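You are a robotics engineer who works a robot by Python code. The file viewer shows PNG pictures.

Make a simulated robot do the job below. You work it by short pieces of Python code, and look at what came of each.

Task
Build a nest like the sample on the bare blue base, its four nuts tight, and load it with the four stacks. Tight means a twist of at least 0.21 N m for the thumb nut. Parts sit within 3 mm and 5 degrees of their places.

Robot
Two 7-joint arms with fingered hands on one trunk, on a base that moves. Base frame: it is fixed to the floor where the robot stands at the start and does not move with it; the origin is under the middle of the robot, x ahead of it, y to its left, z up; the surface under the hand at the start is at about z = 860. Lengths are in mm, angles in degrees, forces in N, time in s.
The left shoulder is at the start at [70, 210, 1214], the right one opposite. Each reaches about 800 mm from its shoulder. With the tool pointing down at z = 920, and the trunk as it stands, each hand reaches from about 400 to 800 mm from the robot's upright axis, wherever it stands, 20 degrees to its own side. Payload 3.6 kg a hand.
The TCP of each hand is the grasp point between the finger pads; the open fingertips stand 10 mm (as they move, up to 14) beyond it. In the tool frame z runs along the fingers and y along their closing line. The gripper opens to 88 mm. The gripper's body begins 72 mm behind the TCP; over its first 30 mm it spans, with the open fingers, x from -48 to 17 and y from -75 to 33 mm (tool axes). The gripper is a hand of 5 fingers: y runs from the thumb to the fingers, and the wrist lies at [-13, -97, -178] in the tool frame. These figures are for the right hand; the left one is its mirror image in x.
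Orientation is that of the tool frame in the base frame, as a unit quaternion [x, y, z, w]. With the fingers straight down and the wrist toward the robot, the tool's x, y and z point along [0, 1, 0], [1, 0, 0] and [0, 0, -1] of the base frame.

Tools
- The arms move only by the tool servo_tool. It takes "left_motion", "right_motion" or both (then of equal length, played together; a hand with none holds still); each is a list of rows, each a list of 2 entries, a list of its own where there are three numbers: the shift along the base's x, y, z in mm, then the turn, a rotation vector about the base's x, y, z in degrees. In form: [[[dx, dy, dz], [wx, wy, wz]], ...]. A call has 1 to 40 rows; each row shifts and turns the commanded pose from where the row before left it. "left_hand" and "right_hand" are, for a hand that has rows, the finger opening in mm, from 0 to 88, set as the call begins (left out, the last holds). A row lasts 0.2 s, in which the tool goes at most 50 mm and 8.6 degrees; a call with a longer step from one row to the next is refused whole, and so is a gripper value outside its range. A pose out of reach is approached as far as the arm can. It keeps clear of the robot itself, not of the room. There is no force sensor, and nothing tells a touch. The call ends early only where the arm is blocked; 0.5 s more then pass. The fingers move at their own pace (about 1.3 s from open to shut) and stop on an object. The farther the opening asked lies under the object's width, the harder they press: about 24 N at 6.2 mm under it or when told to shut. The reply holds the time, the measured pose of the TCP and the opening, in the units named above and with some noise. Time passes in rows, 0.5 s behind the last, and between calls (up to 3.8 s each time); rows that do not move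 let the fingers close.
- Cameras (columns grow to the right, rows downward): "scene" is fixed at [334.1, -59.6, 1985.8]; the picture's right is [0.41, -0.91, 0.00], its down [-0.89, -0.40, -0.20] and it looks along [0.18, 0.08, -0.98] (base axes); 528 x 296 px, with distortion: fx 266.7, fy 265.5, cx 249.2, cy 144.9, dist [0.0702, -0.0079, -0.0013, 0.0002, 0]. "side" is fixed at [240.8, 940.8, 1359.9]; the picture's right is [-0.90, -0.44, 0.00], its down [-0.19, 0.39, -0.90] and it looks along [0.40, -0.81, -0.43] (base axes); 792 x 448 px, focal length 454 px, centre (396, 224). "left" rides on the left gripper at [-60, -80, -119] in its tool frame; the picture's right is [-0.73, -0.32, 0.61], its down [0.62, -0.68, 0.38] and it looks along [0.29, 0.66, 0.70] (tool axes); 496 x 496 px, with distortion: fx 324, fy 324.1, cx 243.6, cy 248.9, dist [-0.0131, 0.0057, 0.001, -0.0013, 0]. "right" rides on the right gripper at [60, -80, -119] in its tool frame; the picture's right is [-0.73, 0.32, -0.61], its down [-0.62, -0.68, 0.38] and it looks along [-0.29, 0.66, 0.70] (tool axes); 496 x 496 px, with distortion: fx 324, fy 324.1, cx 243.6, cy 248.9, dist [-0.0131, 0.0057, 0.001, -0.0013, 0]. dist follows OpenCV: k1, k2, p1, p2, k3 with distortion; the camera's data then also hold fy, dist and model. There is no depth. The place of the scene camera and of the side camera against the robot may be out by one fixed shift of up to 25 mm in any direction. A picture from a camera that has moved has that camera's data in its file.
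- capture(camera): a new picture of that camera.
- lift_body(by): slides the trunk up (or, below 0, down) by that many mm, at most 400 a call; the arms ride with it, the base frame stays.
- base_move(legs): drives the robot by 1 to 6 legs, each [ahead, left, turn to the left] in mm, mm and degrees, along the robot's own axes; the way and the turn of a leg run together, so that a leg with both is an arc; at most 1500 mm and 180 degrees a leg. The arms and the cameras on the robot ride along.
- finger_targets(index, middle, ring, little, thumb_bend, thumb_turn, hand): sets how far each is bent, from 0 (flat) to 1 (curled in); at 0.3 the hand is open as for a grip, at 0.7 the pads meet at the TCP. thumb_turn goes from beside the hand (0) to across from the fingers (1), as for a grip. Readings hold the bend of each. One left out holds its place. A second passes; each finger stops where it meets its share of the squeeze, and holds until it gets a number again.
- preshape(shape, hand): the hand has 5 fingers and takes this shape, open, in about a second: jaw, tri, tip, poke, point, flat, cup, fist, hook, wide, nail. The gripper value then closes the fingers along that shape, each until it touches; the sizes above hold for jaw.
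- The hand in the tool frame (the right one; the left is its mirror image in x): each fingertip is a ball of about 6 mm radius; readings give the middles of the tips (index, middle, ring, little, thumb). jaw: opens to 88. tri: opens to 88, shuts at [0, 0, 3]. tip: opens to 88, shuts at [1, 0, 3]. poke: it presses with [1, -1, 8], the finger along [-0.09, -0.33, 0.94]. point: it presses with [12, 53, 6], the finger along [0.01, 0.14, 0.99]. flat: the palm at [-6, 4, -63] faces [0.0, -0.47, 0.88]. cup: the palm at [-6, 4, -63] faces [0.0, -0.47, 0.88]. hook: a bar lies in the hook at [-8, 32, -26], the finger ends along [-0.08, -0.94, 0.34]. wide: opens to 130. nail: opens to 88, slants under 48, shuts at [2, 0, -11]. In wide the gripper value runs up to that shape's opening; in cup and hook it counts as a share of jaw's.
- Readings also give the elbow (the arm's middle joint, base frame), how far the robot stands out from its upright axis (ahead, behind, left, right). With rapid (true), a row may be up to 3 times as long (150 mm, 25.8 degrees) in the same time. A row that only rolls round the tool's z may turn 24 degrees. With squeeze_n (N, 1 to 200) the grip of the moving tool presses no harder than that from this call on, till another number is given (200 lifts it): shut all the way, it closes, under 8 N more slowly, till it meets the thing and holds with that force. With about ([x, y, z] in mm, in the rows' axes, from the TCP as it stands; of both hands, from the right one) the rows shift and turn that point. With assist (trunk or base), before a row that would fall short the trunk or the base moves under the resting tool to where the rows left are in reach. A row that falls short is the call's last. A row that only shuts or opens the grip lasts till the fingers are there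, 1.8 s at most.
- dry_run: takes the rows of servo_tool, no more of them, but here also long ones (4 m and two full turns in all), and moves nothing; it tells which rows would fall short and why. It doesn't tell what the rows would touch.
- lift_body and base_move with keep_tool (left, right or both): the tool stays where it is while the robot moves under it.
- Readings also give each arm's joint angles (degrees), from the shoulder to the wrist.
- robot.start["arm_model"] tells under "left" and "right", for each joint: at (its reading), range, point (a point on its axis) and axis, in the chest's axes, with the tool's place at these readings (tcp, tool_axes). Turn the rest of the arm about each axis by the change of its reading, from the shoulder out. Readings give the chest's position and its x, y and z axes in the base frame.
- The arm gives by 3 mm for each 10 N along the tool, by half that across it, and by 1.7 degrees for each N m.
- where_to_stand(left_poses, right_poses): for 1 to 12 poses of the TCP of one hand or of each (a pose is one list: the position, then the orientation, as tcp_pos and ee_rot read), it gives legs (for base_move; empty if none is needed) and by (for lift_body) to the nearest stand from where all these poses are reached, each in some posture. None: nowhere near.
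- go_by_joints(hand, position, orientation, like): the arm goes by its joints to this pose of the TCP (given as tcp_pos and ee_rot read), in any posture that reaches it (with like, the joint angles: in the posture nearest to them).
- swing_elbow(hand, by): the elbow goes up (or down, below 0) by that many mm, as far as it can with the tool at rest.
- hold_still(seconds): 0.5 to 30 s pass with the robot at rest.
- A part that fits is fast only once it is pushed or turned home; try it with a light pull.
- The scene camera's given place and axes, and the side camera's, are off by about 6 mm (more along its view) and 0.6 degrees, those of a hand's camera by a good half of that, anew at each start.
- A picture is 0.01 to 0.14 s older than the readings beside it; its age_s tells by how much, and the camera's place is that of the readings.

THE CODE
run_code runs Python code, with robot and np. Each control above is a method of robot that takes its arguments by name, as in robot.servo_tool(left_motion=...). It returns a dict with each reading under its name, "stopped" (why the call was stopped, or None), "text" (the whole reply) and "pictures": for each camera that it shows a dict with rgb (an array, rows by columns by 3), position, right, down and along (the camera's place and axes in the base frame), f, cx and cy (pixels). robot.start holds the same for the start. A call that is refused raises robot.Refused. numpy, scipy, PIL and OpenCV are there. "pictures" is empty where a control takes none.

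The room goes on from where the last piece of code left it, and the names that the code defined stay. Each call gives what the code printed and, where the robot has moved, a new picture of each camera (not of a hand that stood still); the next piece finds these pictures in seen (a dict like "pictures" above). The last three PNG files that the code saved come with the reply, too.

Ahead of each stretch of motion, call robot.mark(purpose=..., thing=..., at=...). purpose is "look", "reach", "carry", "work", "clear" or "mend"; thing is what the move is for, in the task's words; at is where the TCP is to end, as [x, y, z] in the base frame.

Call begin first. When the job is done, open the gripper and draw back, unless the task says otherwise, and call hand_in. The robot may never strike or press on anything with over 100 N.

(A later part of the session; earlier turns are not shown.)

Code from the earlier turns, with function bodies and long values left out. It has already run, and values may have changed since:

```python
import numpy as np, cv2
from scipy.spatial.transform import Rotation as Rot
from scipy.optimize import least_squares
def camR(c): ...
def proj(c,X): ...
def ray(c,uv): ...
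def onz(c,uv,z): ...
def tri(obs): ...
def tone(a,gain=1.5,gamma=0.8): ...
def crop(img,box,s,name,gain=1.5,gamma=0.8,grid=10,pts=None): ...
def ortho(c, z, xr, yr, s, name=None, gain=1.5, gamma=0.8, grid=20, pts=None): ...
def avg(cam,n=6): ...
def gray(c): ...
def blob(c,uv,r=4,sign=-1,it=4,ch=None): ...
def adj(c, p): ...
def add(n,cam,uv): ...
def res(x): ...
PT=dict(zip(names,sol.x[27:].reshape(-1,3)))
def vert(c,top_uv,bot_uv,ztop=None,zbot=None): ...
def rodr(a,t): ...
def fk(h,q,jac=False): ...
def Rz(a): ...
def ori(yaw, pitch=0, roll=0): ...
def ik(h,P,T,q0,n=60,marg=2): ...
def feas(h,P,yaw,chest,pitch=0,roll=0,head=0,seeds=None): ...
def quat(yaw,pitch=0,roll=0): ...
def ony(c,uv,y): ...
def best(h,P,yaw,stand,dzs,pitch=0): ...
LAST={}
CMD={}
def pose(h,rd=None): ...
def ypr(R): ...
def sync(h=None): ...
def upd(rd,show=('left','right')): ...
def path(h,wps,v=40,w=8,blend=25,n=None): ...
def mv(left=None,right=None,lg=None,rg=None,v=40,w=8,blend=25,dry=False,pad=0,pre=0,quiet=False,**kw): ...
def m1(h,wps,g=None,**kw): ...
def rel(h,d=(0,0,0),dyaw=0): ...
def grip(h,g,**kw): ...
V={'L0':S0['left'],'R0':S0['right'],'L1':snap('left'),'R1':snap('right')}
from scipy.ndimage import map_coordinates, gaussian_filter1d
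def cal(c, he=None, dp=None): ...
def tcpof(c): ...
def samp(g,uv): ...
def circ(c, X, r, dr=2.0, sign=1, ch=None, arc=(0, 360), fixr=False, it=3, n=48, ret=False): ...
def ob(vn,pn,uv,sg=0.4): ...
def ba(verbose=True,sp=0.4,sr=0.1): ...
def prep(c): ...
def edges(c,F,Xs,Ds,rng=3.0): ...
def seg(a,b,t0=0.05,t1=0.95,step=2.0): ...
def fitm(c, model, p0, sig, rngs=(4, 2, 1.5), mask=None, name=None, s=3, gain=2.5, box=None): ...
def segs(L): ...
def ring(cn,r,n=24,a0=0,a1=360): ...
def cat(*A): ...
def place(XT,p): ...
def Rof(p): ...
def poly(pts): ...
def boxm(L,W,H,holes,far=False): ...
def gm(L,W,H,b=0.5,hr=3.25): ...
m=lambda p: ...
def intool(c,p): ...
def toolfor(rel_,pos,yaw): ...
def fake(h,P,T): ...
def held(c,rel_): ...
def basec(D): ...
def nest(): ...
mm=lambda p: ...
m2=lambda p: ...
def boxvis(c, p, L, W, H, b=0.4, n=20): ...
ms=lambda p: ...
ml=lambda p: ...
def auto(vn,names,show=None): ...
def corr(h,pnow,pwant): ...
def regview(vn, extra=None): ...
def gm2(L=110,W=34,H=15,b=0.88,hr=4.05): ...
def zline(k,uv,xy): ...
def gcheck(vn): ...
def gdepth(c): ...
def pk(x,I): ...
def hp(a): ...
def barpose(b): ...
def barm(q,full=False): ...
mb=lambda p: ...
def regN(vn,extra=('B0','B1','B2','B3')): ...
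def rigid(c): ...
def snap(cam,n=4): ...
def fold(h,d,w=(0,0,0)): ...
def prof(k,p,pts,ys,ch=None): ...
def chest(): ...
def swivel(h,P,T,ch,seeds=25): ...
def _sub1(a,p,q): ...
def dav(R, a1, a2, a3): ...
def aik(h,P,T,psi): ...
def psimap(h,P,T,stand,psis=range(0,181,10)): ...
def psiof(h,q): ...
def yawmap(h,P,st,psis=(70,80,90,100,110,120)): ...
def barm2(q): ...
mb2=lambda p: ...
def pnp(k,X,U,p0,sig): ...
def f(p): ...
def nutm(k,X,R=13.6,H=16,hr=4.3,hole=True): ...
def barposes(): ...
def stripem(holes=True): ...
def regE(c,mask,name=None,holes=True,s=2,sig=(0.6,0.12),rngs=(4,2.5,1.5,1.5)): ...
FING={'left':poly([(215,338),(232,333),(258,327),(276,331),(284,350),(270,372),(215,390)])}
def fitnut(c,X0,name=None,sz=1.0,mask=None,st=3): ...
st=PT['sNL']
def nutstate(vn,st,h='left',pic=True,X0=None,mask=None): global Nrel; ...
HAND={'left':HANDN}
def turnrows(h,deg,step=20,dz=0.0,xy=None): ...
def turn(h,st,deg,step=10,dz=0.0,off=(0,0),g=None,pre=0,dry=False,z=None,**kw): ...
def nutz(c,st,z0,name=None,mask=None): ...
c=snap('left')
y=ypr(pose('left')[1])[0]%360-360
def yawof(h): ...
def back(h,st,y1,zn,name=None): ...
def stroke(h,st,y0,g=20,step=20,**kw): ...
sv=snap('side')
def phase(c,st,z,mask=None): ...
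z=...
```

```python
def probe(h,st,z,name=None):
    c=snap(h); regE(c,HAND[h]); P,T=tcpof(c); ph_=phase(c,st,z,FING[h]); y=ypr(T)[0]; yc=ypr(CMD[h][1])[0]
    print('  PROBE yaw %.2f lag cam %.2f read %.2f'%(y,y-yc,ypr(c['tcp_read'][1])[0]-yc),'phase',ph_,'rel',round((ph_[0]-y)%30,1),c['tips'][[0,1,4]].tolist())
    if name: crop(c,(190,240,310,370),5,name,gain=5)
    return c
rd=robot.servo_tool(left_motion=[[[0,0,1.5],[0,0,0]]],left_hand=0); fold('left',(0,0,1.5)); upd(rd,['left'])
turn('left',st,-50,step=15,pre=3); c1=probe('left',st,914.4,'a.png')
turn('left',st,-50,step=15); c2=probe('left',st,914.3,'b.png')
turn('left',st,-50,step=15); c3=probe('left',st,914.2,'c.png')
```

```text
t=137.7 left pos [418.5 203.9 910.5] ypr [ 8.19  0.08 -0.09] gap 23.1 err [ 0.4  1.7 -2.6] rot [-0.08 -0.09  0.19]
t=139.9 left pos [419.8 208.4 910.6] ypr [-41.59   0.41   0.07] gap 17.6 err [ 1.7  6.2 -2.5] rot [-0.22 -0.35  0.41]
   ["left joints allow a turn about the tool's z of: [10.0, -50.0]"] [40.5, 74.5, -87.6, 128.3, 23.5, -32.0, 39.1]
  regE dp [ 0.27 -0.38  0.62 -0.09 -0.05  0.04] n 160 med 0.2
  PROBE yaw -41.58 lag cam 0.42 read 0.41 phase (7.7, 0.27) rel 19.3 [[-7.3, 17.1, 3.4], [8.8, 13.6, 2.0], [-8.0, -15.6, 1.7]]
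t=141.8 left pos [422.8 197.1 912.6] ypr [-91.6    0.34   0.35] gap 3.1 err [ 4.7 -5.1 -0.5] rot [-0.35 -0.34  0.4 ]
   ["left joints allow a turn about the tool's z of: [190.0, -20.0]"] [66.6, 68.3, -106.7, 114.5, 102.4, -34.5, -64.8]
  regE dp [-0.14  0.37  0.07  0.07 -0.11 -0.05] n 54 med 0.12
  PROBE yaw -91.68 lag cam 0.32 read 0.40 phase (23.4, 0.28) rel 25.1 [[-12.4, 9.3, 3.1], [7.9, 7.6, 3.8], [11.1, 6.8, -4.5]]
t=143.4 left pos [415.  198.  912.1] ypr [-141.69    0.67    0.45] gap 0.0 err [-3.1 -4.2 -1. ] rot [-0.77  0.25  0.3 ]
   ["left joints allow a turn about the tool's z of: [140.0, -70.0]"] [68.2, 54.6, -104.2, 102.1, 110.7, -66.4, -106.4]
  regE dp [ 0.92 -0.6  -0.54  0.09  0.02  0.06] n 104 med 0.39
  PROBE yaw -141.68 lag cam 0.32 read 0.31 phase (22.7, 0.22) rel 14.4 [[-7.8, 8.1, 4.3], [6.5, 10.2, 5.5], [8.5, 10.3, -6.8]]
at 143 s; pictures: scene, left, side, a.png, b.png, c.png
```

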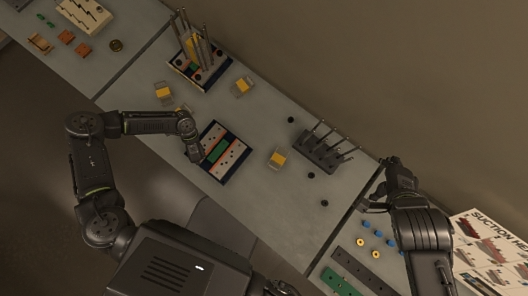

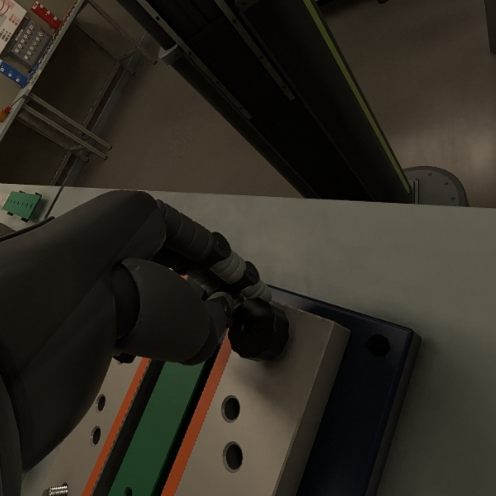

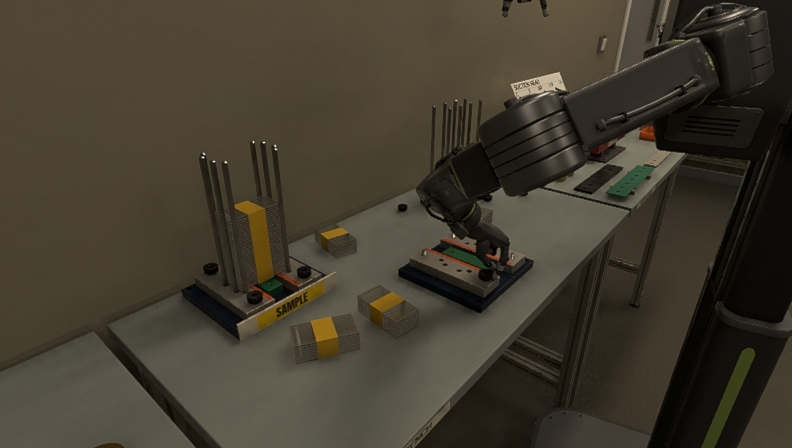

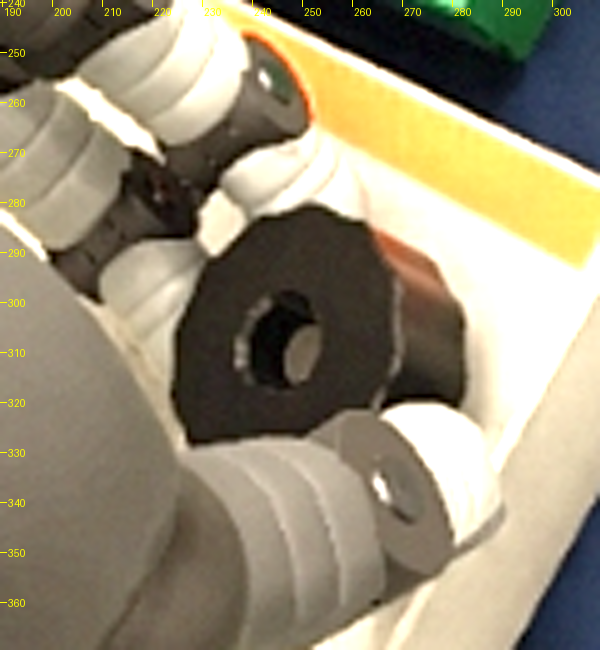

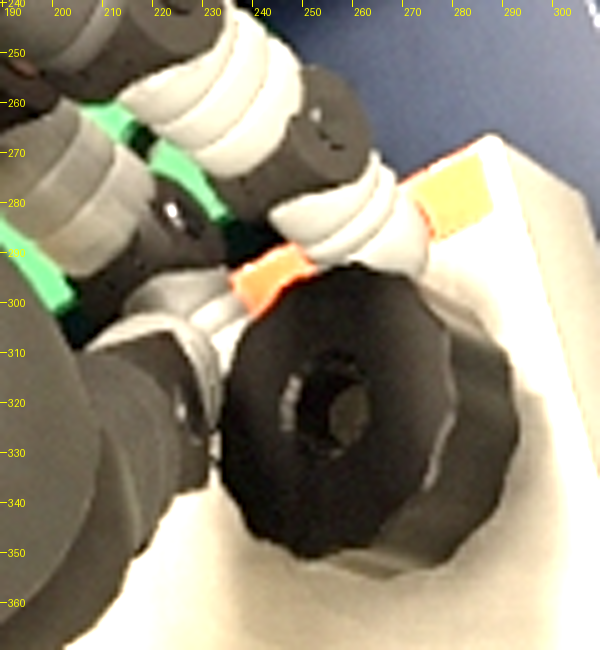

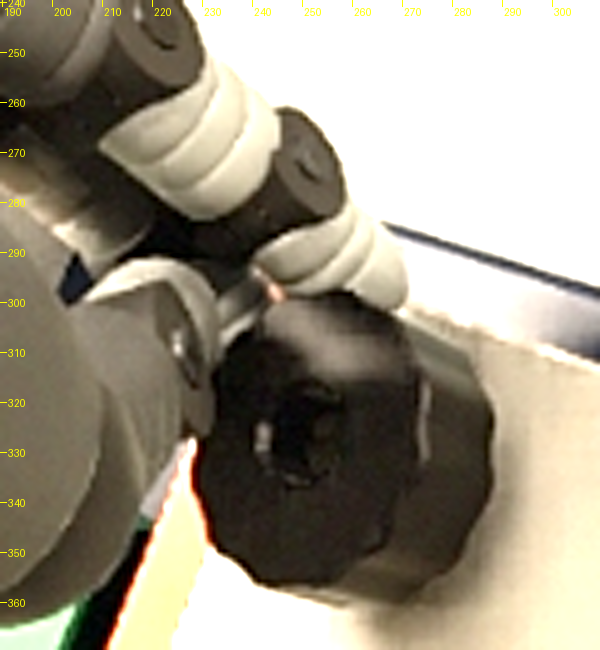

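```python
robot.mark(purpose='work',thing='tighten the near left thumb nut',at=[418,202,912])
mv(left=[rel('left',(0,0,16))],v=10)
turn('left',st,-30-yawof('left'),step=20,g=42)
mv(left=[((st[0],st[1],913),ori(-30))],v=12)
c0=probe('left',st,914.1,'a.png'); print(tcpof(c0)[0]-CMD['left'][0]); z=nutz(c0,st,914,'b.png')
crop(c0,(0,0,496,496),2,'c.png',gain=2)
```

```text
t=144.5 left pos [415.6 202.7 926.4] ypr [-142.05    0.56    0.15] gap 0.0 err [-2.5  0.5 -2.7] rot [-0.46  0.35 -0.05]
["left joints allow a turn about the tool's z of: [140.0, -70.0]"]
t=146.4 left pos [418.8 204.6 926.8] ypr [-30.1    0.14  -0.21] gap 41.5 err [ 0.7  2.4 -2.3] rot [-0.26 -0.02 -0.1 ]
   ["left joints allow a turn about the tool's z of: [20.0, -40.0]"] [38.0, 74.6, -84.6, 133.5, 15.2, -42.0, 55.5]
t=147.4 left pos [418.1 205.8 910.1] ypr [-30.16   0.2   -0.11] gap 41.5 err [ 0.   3.6 -2.9] rot [-0.2  -0.11 -0.16]
["left joints allow a turn about the tool's z of: [20.0, -40.0]"]
  regE dp [-0.86 -0.62 -0.77 -0.04  0.06 -0.  ] n 200 med 0.12
  PROBE yaw -30.19 lag cam -0.19 read -0.16 phase (23.6, 0.3) rel 23.8 [[-6.5, 26.6, 3.8], [7.7, 26.5, 2.3], [-0.1, -27.1, 3.1]]
[-1.94  1.72 -2.73]
  nut top z 914.80 [ 0.   -0.03] (103, 0.39) in tool [-0.53  2.54 -4.52]
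at 147 s; pictures: scene, left, side, a.png, b.png, c.png
```

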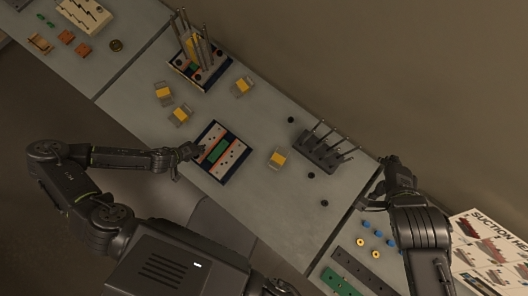

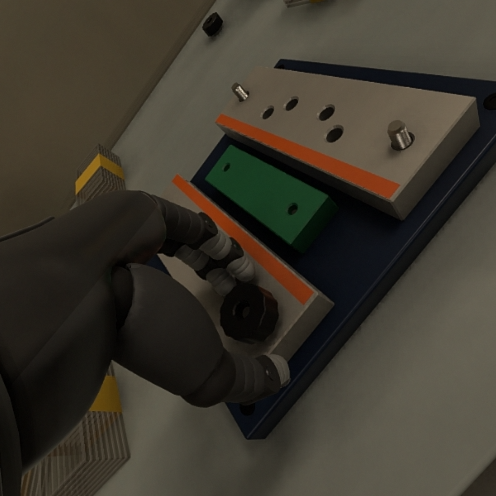

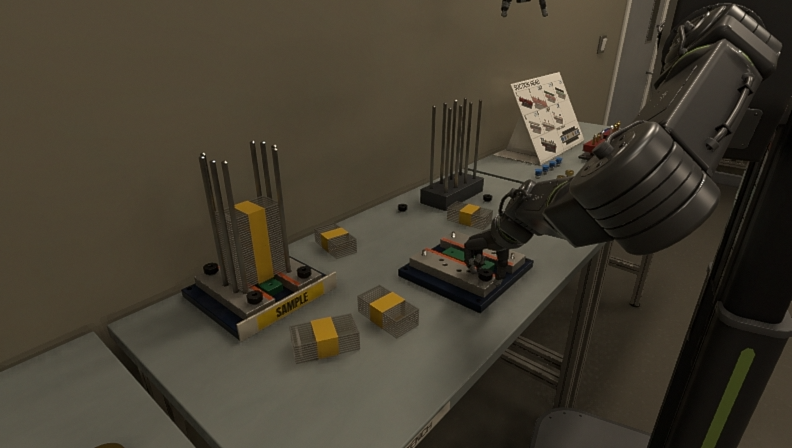

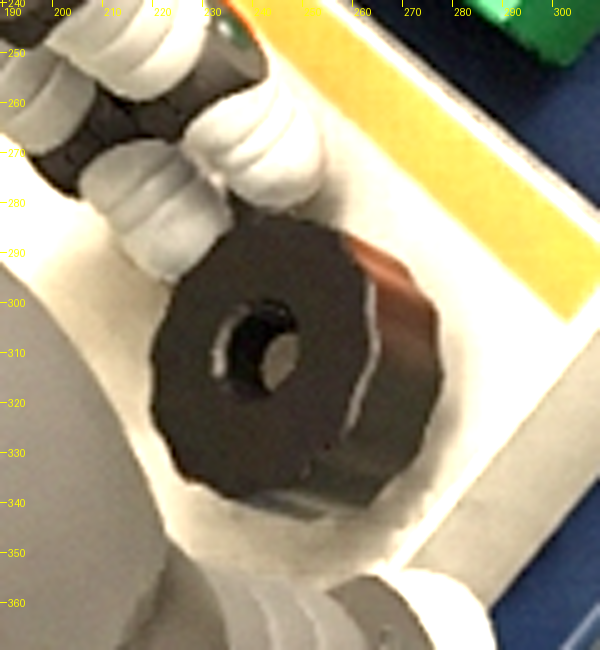

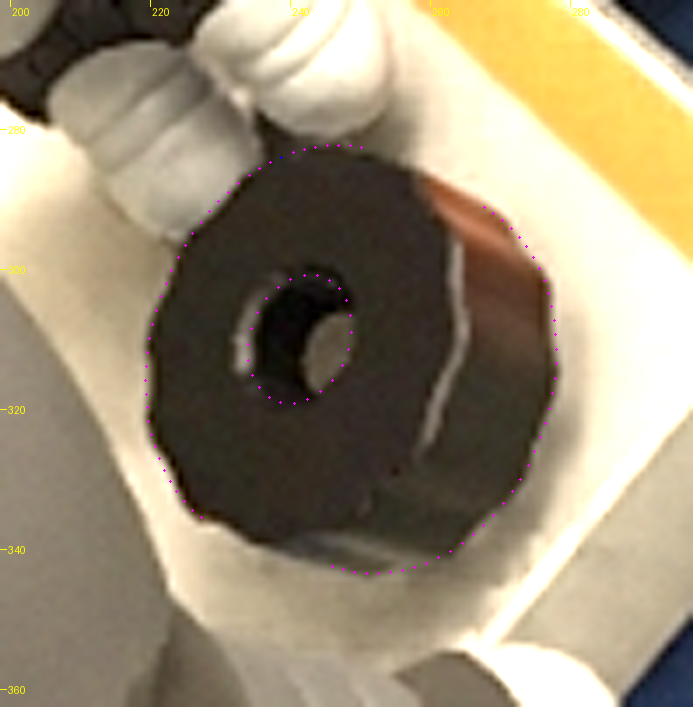

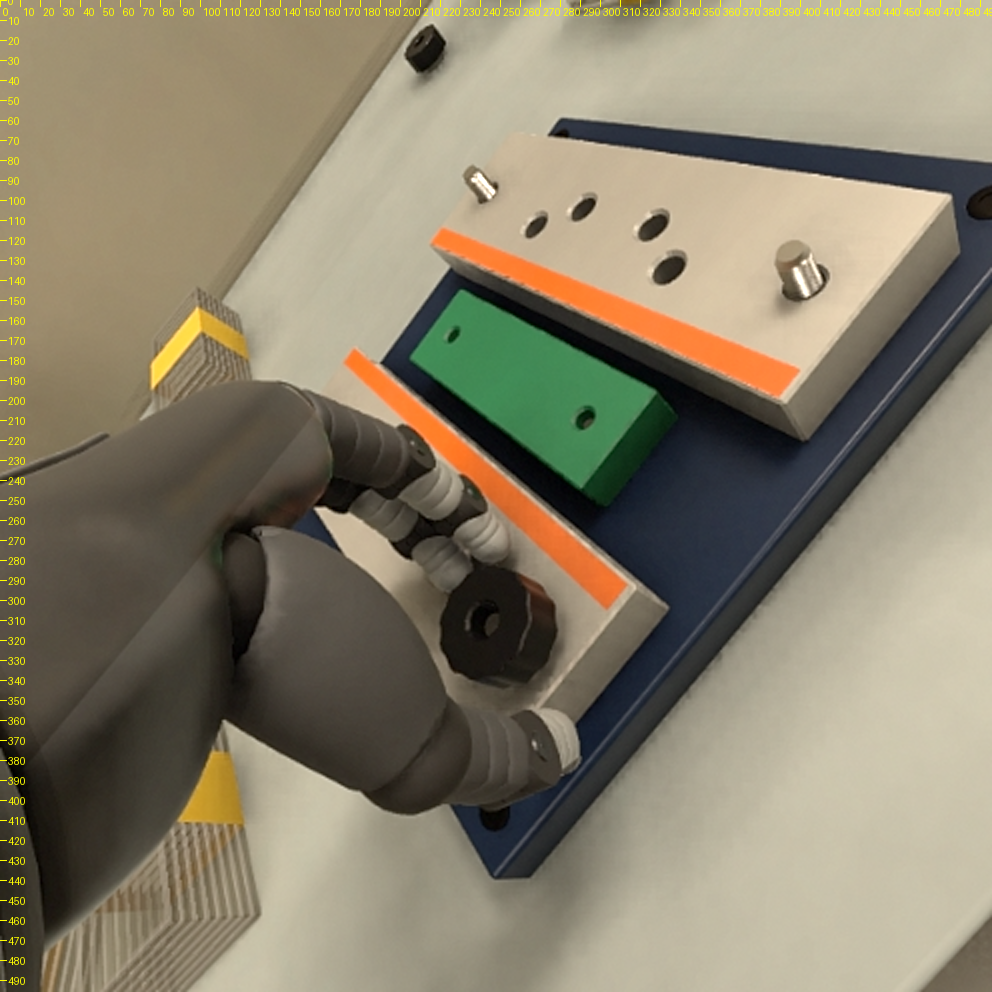

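```python
fold('left',(-1.2,1.6,-2.5))
def load(h,st,z,ref=None,name=None):
    c=snap(h); regE(c,HAND[h]); P,T=tcpof(c); ph_=phase(c,st,z,FING[h])
    e=np.r_[P-CMD[h][0],np.degrees(Rot.from_matrix(T@CMD[h][1].T).as_rotvec())]; s=''
    if ref is not None:
        d=e-ref; Fh=np.r_[d[:2]/0.15,0]; tau=d[5]/1.7; r=(P-st)/1000; s=' F %s tau_tcp %.2f tau_nut %.2f'%(Fh[:2].round(),tau,tau+r[0]*Fh[1]-r[1]*Fh[0])
    print('  LOAD e',e,'phase',ph_,c['tips'][[0,1,4]].tolist(),s)
    if name: crop(c,(190,240,310,370),4,name,gain=5)
    return e
mv(left=[((st[0],st[1],911.7),ori(-30))],lg=12,pad=5)
e0=load('left',st,914.7)
turn('left',st,-12,step=12); e1=load('left',st,914.7,e0,'a.png')
turn('left',st,-12,step=12); e2=load('left',st,914.7,e0,'b.png')
```

```text
t=149.0 left pos [418.8 203.4 910.9] ypr [-30.16   0.2   -0.11] gap 19.0 err [ 0.7  1.2 -0.8] rot [-0.2  -0.11 -0.16]
["left joints allow a turn about the tool's z of: [30.0, -40.0]"]
  regE dp [-0.03 -0.5   0.08 -0.02  0.06  0.04] n 197 med 0.11
  LOAD e [-0.29  0.46 -0.88 -0.15 -0.03 -0.19] phase (23.5, 0.32) [[-8.0, 14.6, 3.4], [6.8, 16.2, 2.2], [0.7, -17.3, 1.5]] 
t=149.9 left pos [419.9 204.1 910.1] ypr [-41.95  -0.05  -0.1 ] gap 18.4 err [ 1.8  1.9 -1.6] rot [-0.05  0.1   0.05]
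   ["left joints allow a turn about the tool's z of: [10.0, -50.0]"] [41.6, 74.1, -88.5, 128.3, 24.2, -32.3, 38.7]
  regE dp [ 0.91 -2.03  0.2   0.24  0.25 -0.27] n 159 med 0.22
  LOAD e [ 3.02  0.49 -0.97  0.23  0.3  -0.18] phase (5.0, 0.11) [[-8.4, 16.1, 2.9], [7.2, 14.8, 3.0], [-3.3, -16.5, 1.4]]  F [22.  0.] tau_tcp 0.00 tau_nut -0.01
t=150.9 left pos [420.7 203.3 910.6] ypr [-53.53  -0.07  -0.22] gap 18.2 err [ 2.6  1.1 -1.1] rot [-0.07  0.22  0.47]
   ["left joints allow a turn about the tool's z of: [0.0, -60.0]"] [49.6, 74.1, -95.0, 125.2, 42.2, -26.3, 15.2]
  regE dp [ 0.25 -1.08  0.64 -0.06 -0.02 -0.04] n 156 med 0.25
  LOAD e [ 1.78  1.49 -0.86 -0.04  0.09  0.38] phase (22.9, 0.3) [[-8.3, 14.4, 3.2], [8.0, 13.4, 1.6], [-5.5, -16.4, 2.0]]  F [14.  7.] tau_tcp 0.33 tau_nut 0.33
at 151 s; pictures: scene, left, side, a.png, b.png
```

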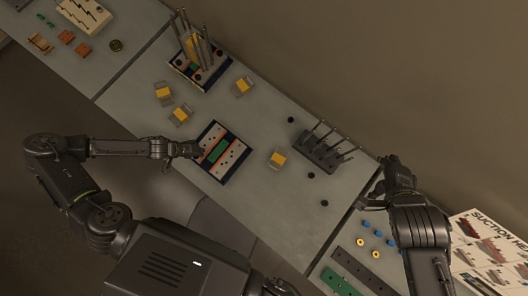

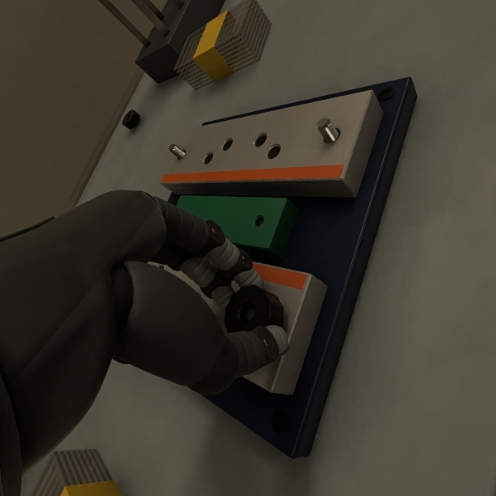

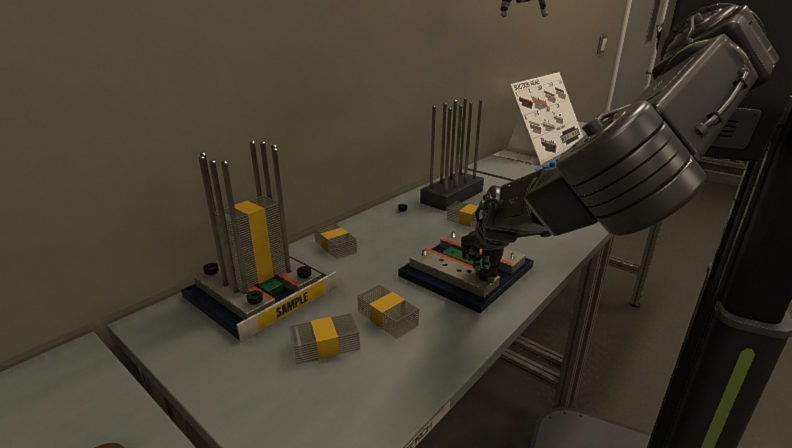

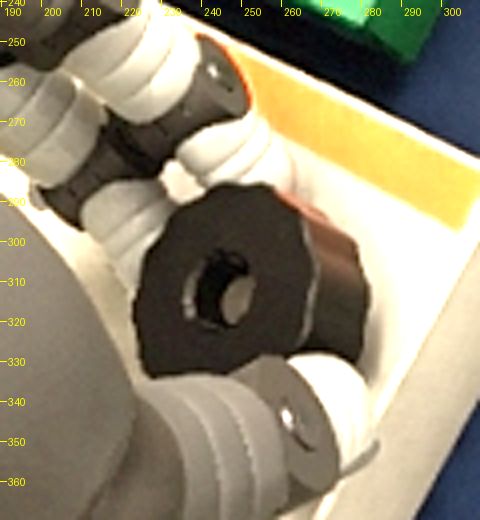

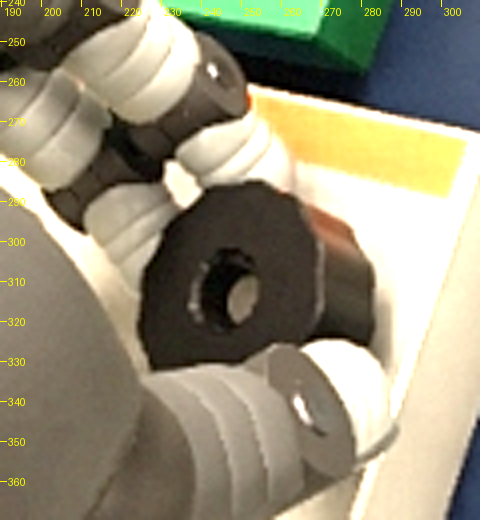

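```python
turn('left',st,-6,step=12); e3=load('left',st,914.7,e0,'a.png'); qa=np.array(LAST['rd']['left_joint angles']); ra=pose('left')
grip('left',42); e4=load('left',st,914.7,None,'b.png'); qb=np.array(LAST['rd']['left_joint angles'])
d=e3-e4; print('give',d,'tau',d[5]/1.7,'F',d[:2]/0.15)
Pa,Ta=fk('left',qa);Pb,Tb=fk('left',qb); print('by joints',Pa-Pb,np.degrees(Rot.from_matrix(Ta@Tb.T).as_rotvec()),qa-qb)
```

```text
t=151.8 left pos [420.6 203.1 910.8] ypr [-59.15   0.11  -0.03] gap 18.5 err [ 2.5  0.9 -0.9] rot [-0.11 -0.03  0.85]
   ["left joints allow a turn about the tool's z of: [0.0, 0.0]"] [53.8, 73.7, -98.6, 123.6, 52.8, -24.5, 2.1]
  regE dp [ 0.78 -1.37 -0.07  0.19  0.24 -0.29] n 141 med 0.28
  LOAD e [ 4.41  0.12 -1.33  0.04  0.28  0.66] phase (9.6, 0.06) [[-8.3, 16.4, 3.0], [8.0, 13.4, 1.6], [-5.5, -16.4, 2.0]]  F [31. -2.] tau_tcp 0.50 tau_nut 0.48
t=153.5 left pos [419.9 202.8 911.2] ypr [-59.62  -0.14  -0.08] gap 42.4 err [ 1.8  0.6 -0.5] rot [0.08 0.14 0.38]
 tips [[-7.3, 26.7, 3.3], [7.1, 27.5, 1.9], [21.2, -5.5, -47.4], [30.7, -6.0, -52.8], [-0.1, -28.7, 1.7]]
  regE dp [ 0.25 -0.48  0.17  0.01  0.02  0.1 ] n 133 med 0.2
  LOAD e [ 0.04  0.07  0.3  -0.02  0.08  0.3 ] phase (23.4, 0.3) [[-7.3, 26.7, 3.3], [7.1, 27.5, 1.9], [-0.1, -28.7, 1.7]] 
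give [ 4.37  0.05 -1.63  0.06  0.2   0.35] tau 0.2082901115769287 F [29.14  0.33]
by joints [-0.16  0.78 -0.84] [-0.06  0.08  0.69] [-0.5  0.1  0.3  0.  -1.   0.1  1.3]
at 154 s; pictures: scene, left, side, a.png, b.png
```

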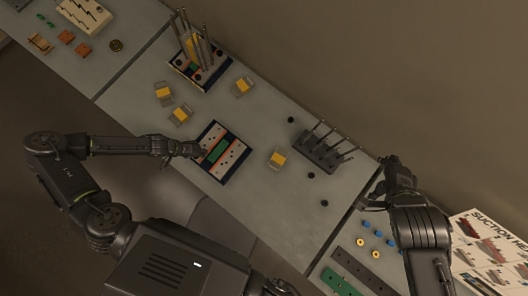

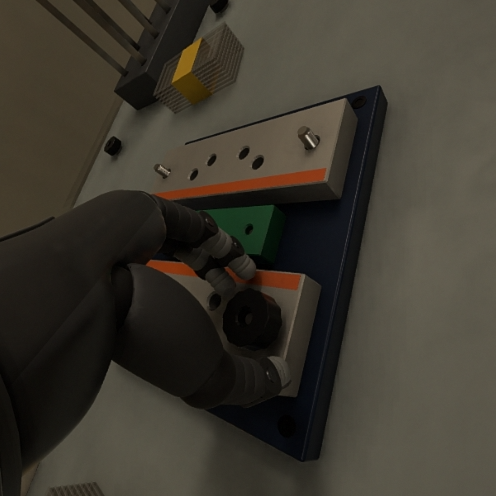

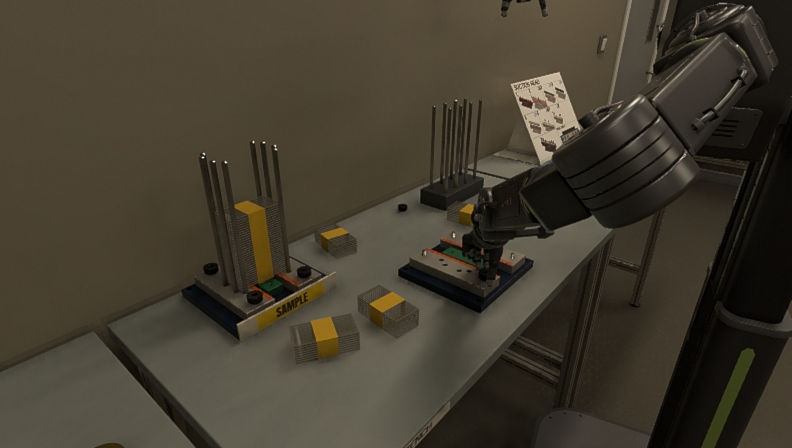

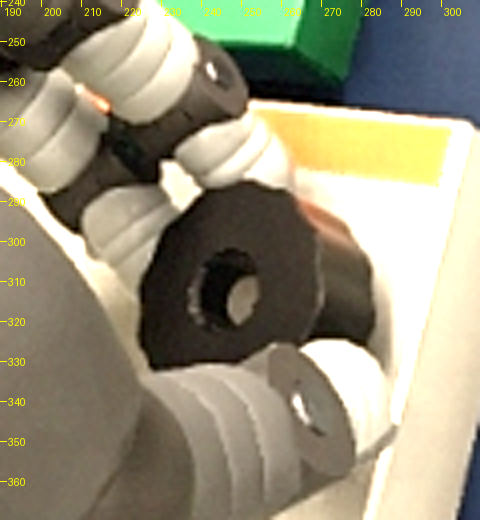

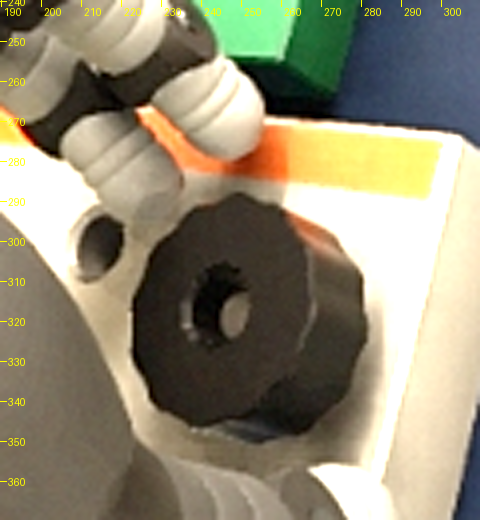

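```python
n2=PT['n2']; sFL=PT['sFL']; print(n2,sFL,LAST['rd']['chest position'])
for y in (-40,-55,-70): print(y,'|%s|'%psimap('left',(n2[0],n2[1],873),ori(y),(76,0,0,100)))
W=[rel('left',(0,0,45)),((500,-100,975),ori(-58)),((n2[0],n2[1],925),ori(-58))]
W2=[((n2[0],n2[1],873),ori(-58)),((n2[0],n2[1],945),ori(-58)),((545,-50,965),ori(-20)),((sFL[0],sFL[1],940),ori(25)),((sFL[0],sFL[1],915),ori(25))]
r=mv(left=W+W2,dry=True,v=48,w=8.5)
yawmap('left',sFL,(76,0,0,100),(90,100,110,120,130))
```

```text
[ 545.89 -268.3   868.24] [561.59 165.57 909.29] [78.2, -0.2, 1313.0]
-40 |2222222222222222332|
-55 |2222222222222223332|
-70 |                   |
26 rows: left hand would fall short: row 13 (row 13: the arm would meet the robot's body; short by 21.0 mm and 0.0 degrees; another posture of the arm reaches the last pose; with assist the robot looks for a place from which the rows are in reach)
left fingertips at the last pose, as now bent (base frame): [[591.0, 170.0, 912.0], [584.0, 183.0, 912.0], [549.0, 182.0, 962.0], [544.0, 191.0, 968.0], [538.0, 154.0, 913.0]]
     psi 90 6666666666------+++++++++-6666666
     psi 100 666666666-------+++++++++--666666
     psi 110 666666666-----+++++++++++---66666
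     psi 120 66666666------++++++++++++----666
     psi 130 6666666---------++++++++++++++---
at 154 s; pictures: scene, side
```

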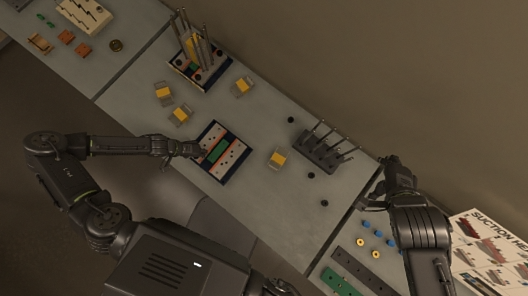

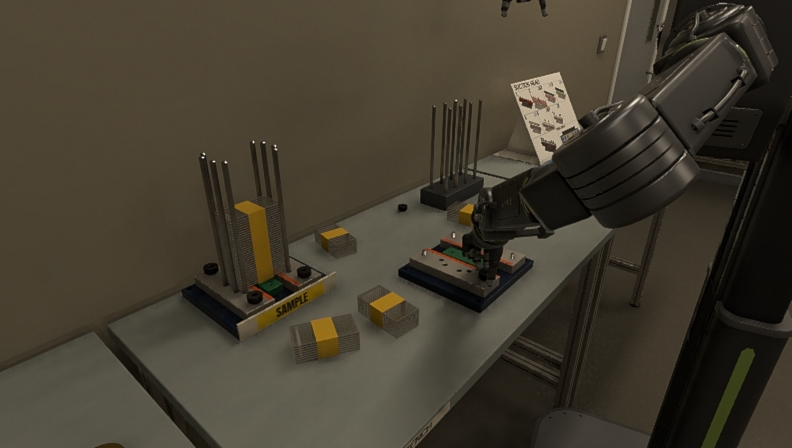

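```python
n1=PT['n1t']; print(n1)
for dz in (0,-10,-20):
  for y in (-25,-35,-45): print(dz,y,'|%s|'%psimap('left',(n1[0],n1[1],873),ori(y),(76,0,0,dz)))
yawmap('left',sFL,(76,0,0,-10),(90,100,110,120,130))
W=[rel('left',(0,0,60)),((600,20,1030),ori(-45)),((n1[0],n1[1],1035),ori(-33))]
up=110
W2=[((n1[0],n1[1],873+up),ori(-33)),((n1[0],n1[1],945+up),ori(-33)),((sFL[0],sFL[1],945+up),ori(15)),((sFL[0],sFL[1],915+up),ori(15))]
r=mv(left=W+W2,dry=True,v=48,w=8.5)
```

```text
[736.04 -95.88 876.37]
0 -25 |2++++++++++++++3333|
0 -35 |+++++++++++++++3333|
0 -45 |                   |
-10 -25 |2++++++++++++++3333|
-10 -35 |+++++++++++++++3333|
-10 -45 |+++++++++++++++3333|
-20 -25 |2++++++++++++++3333|
-20 -35 |+++++++++++++++3333|
-20 -45 |+++++++++++++++3333|
     psi 90 66666666666-----++++++---66666666
     psi 100 6666666666------+++++++--66666666
     psi 110 666666666-----+++++++++---6666666
     psi 120 666666666----++++++++++++---66666
     psi 130 66666666------++31FFFFF+++++--666
22 rows: every row is in reach
left fingertips at the last pose, as now bent (base frame): [[591.0, 165.0, 1022.0], [587.0, 180.0, 1022.0], [551.0, 185.0, 1072.0], [549.0, 194.0, 1078.0], [536.0, 159.0, 1023.0]]
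at 154 s; pictures: scene, side
```

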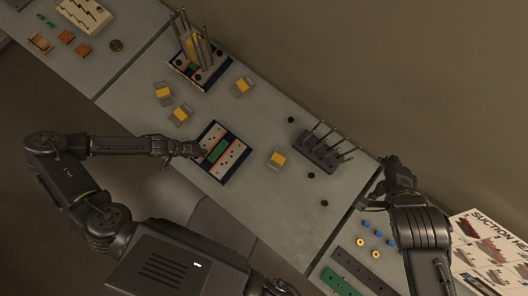

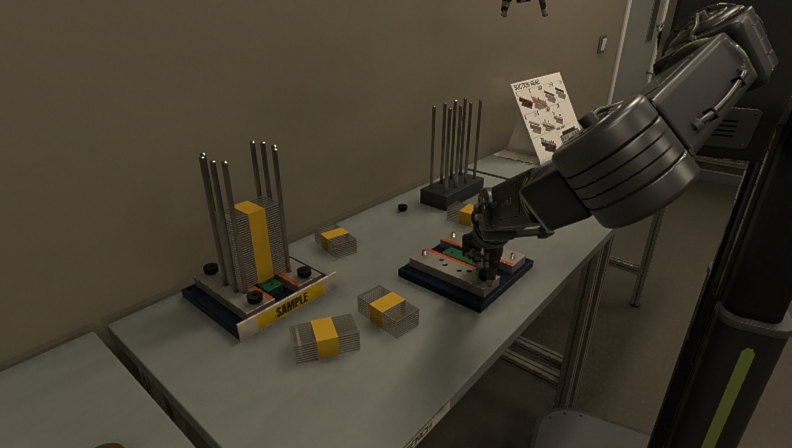

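```python
robot.mark(purpose='reach',thing='thumb nut at the back, beside the rod rack',at=[736,-96,873])
mv(left=W,lg=44)
rd=robot.lift_body(by=-110)
for h in CMD: fold(h,(0,0,-110))
upd(rd)
V['L40']=c=snap('left'); k=cal(c); print(tcpof(c)[0]-CMD['left'][0])
u=blob(c,proj(k,n1-[0,0,6]),27); X0=onz(k,u,870.4)+[0,0,6]; print(X0)
r_=fitnut(c,X0,'a.png',sz=0.1,st=0.1); print(r_)
crop(c,(0,0,496,496),2,'b.png',gain=2,grid=20)
```

```text
t=157.0 left pos [ 738.7  -94.9 1035.7] ypr [-33.03  -0.31  -0.09] gap 43.6 err [2.7 1.  0.7] rot [ 0.09  0.31 -0.03]
["left joints allow a turn about the tool's z of: [20.0, -50.0]"]
t=158.9 left pos [738.7 -93.8 926.4] ypr [-32.77  -0.15   0.21] gap 43.6 err [2.7 2.1 1.4] rot [0.26 0.01 0.23]
t=158.9 right pos [ 510.2 -321.9 1245.9] ypr [-0.   -0.08  0.08] gap 86.5 err [ 1.5 -0.2  0.7] rot [-0.    0.   -0.16]
[2.13 0.67 0.33]
[735.15 -95.31 876.4 ]
(array([735.35, -95.59, 876.38,  -0.  ,   0.01,  -0.06]), array([0.07, 0.05, 0.1 , 0.01, 0.1 , 0.1 ]), (104, 0.3))
at 159 s; pictures: scene, right, left, side, a.png, b.png
```

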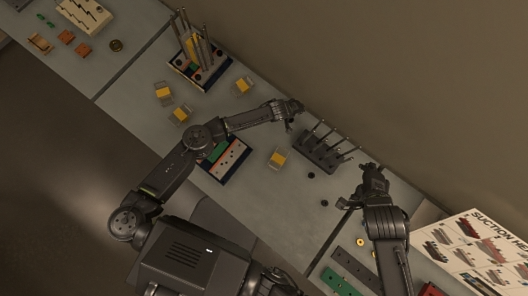

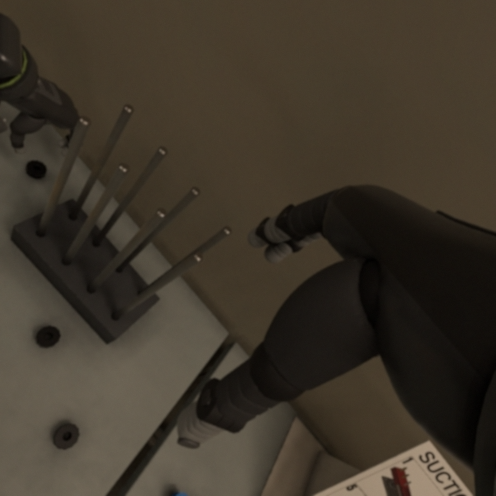

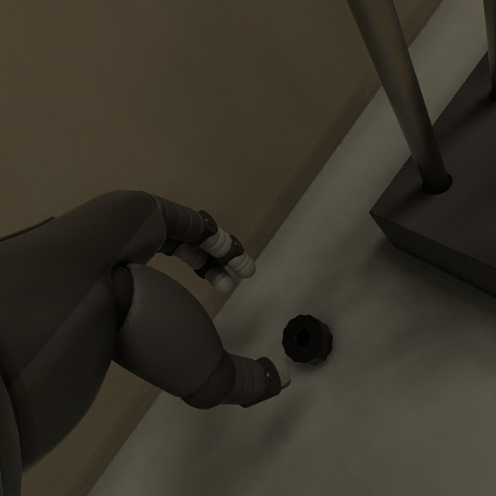

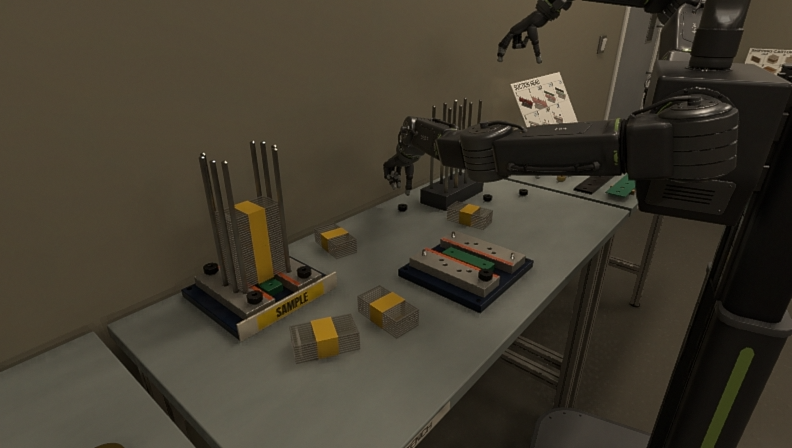

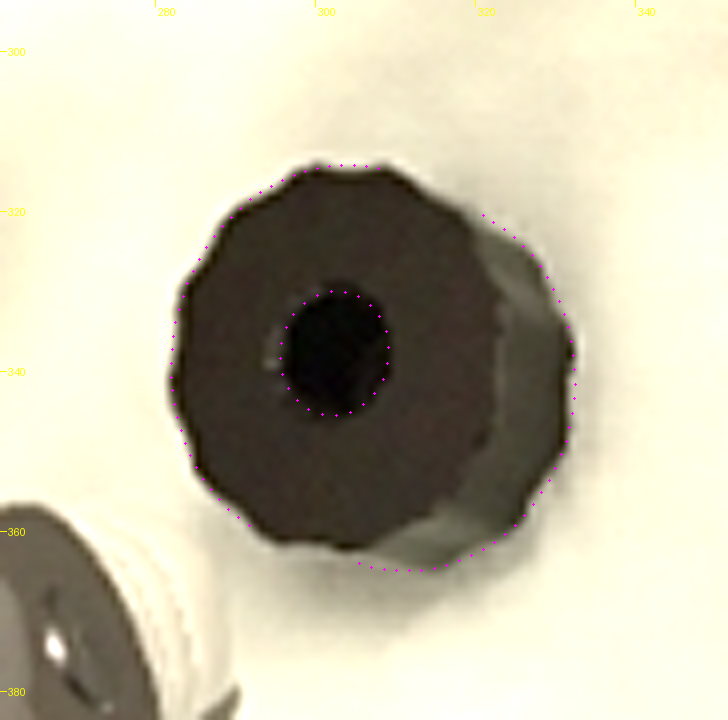

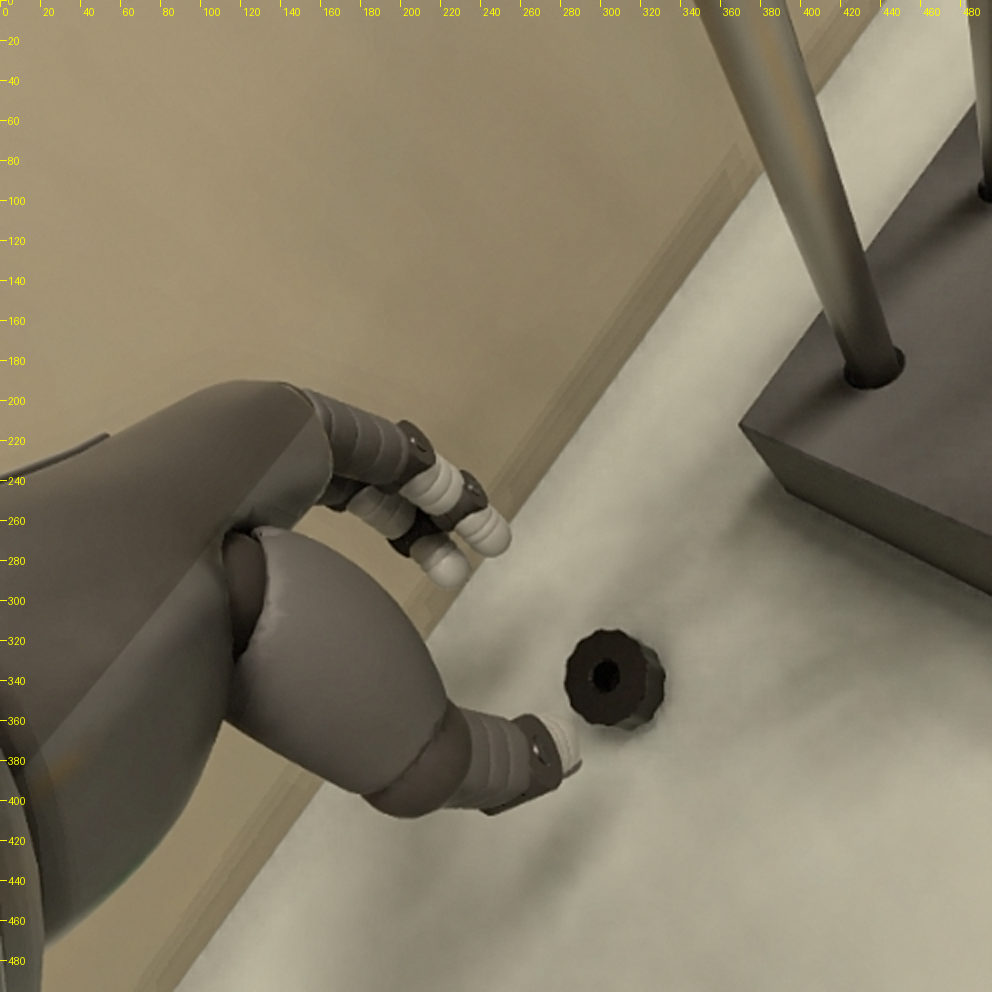

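```python
pn=r_[0]; fold('left',(2.0,0.6,0.2))
mv(left=[((pn[0],pn[1],873.3),ori(-33))],v=25)
grip('left',19)
V['L41']=c=snap('left'); k=cal(c)
r_=fitnut(c,np.r_[tcpof(c)[0][:2],876.37],'a.png',sz=0.1,st=0.1,mask=FING); Nrel=intool(c,np.r_[r_[0][:3],0,0,0]); print(r_,Nrel[0])
st=PT['sFL']
robot.mark(purpose='carry',thing='thumb nut onto the far left stud',at=[float(st[0]),float(st[1]),917])
rd=robot.lift_body(by=110)
for h in CMD: fold(h,(0,0,110))
upd(rd,['left'])
mv(left=[((st[0]+25,st[1]-35,965),ori(15)),((st[0],st[1],933),ori(25))])
pn=nutstate('L42',st)
crop(V['L42'],(0,0,496,496),2,'b.png',gain=2,grid=20)
```

```text
t=160.9 left pos [738.6 -94.1 872.6] ypr [-32.77  -0.3    0.16] gap 43.6 err [ 3.2  1.5 -0.7] rot [0.3  0.16 0.23]
["left joints allow a turn about the tool's z of: [10.0, -40.0]"]
t=162.3 left pos [738.5 -94.1 872.5] ypr [-32.77  -0.3    0.16] gap 22.6 err [ 3.1  1.5 -0.8] rot [0.3  0.16 0.23]
 tips [[-8.9, 17.1, 2.8], [7.7, 16.9, 2.2], [21.0, -5.8, -50.0], [29.9, -6.1, -54.5], [0.1, -15.8, 1.4]]
(array([738.12, -96.37, 876.46,  -0.  ,   0.04,  -0.05]), array([0.1 , 0.05, 0.1 , 0.01, 0.1 , 0.1 ]), (83, 0.34)) [ 0.25  2.23 -3.21]
t=164.3 left pos [737.6 -96.  983.2] ypr [-32.77  -0.3    0.16] gap 22.9 err [ 2.2 -0.4 -0.1] rot [0.3  0.16 0.23]
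t=167.8 left pos [564.  165.8 932.9] ypr [25.   -0.03  0.25] gap 22.3 err [ 2.4  0.2 -0.1] rot [0.22 0.13 0.  ]
["left joints allow a turn about the tool's z of: [80.0, -90.0]"]
  regE dp [ 0.49 -0.4   0.09  0.01 -0.02 -0.04] n 97 med 0.19
  nut [ 2.69 -0.56 26.03] tilt [2.27 1.49] (80, 0.39) z on axis (np.float64(936.0999999999126), array([-2.02,  5.42])) in tool [-0.27  1.25 -3.01] hand-cmd [ 1.45 -0.83 -0.69] [[-6.5, 16.0, 3.0], [8.3, 16.3, 2.9], [0.1, -16.9, 1.8]]
at 168 s; pictures: scene, right, left, side, a.png, b.png
```

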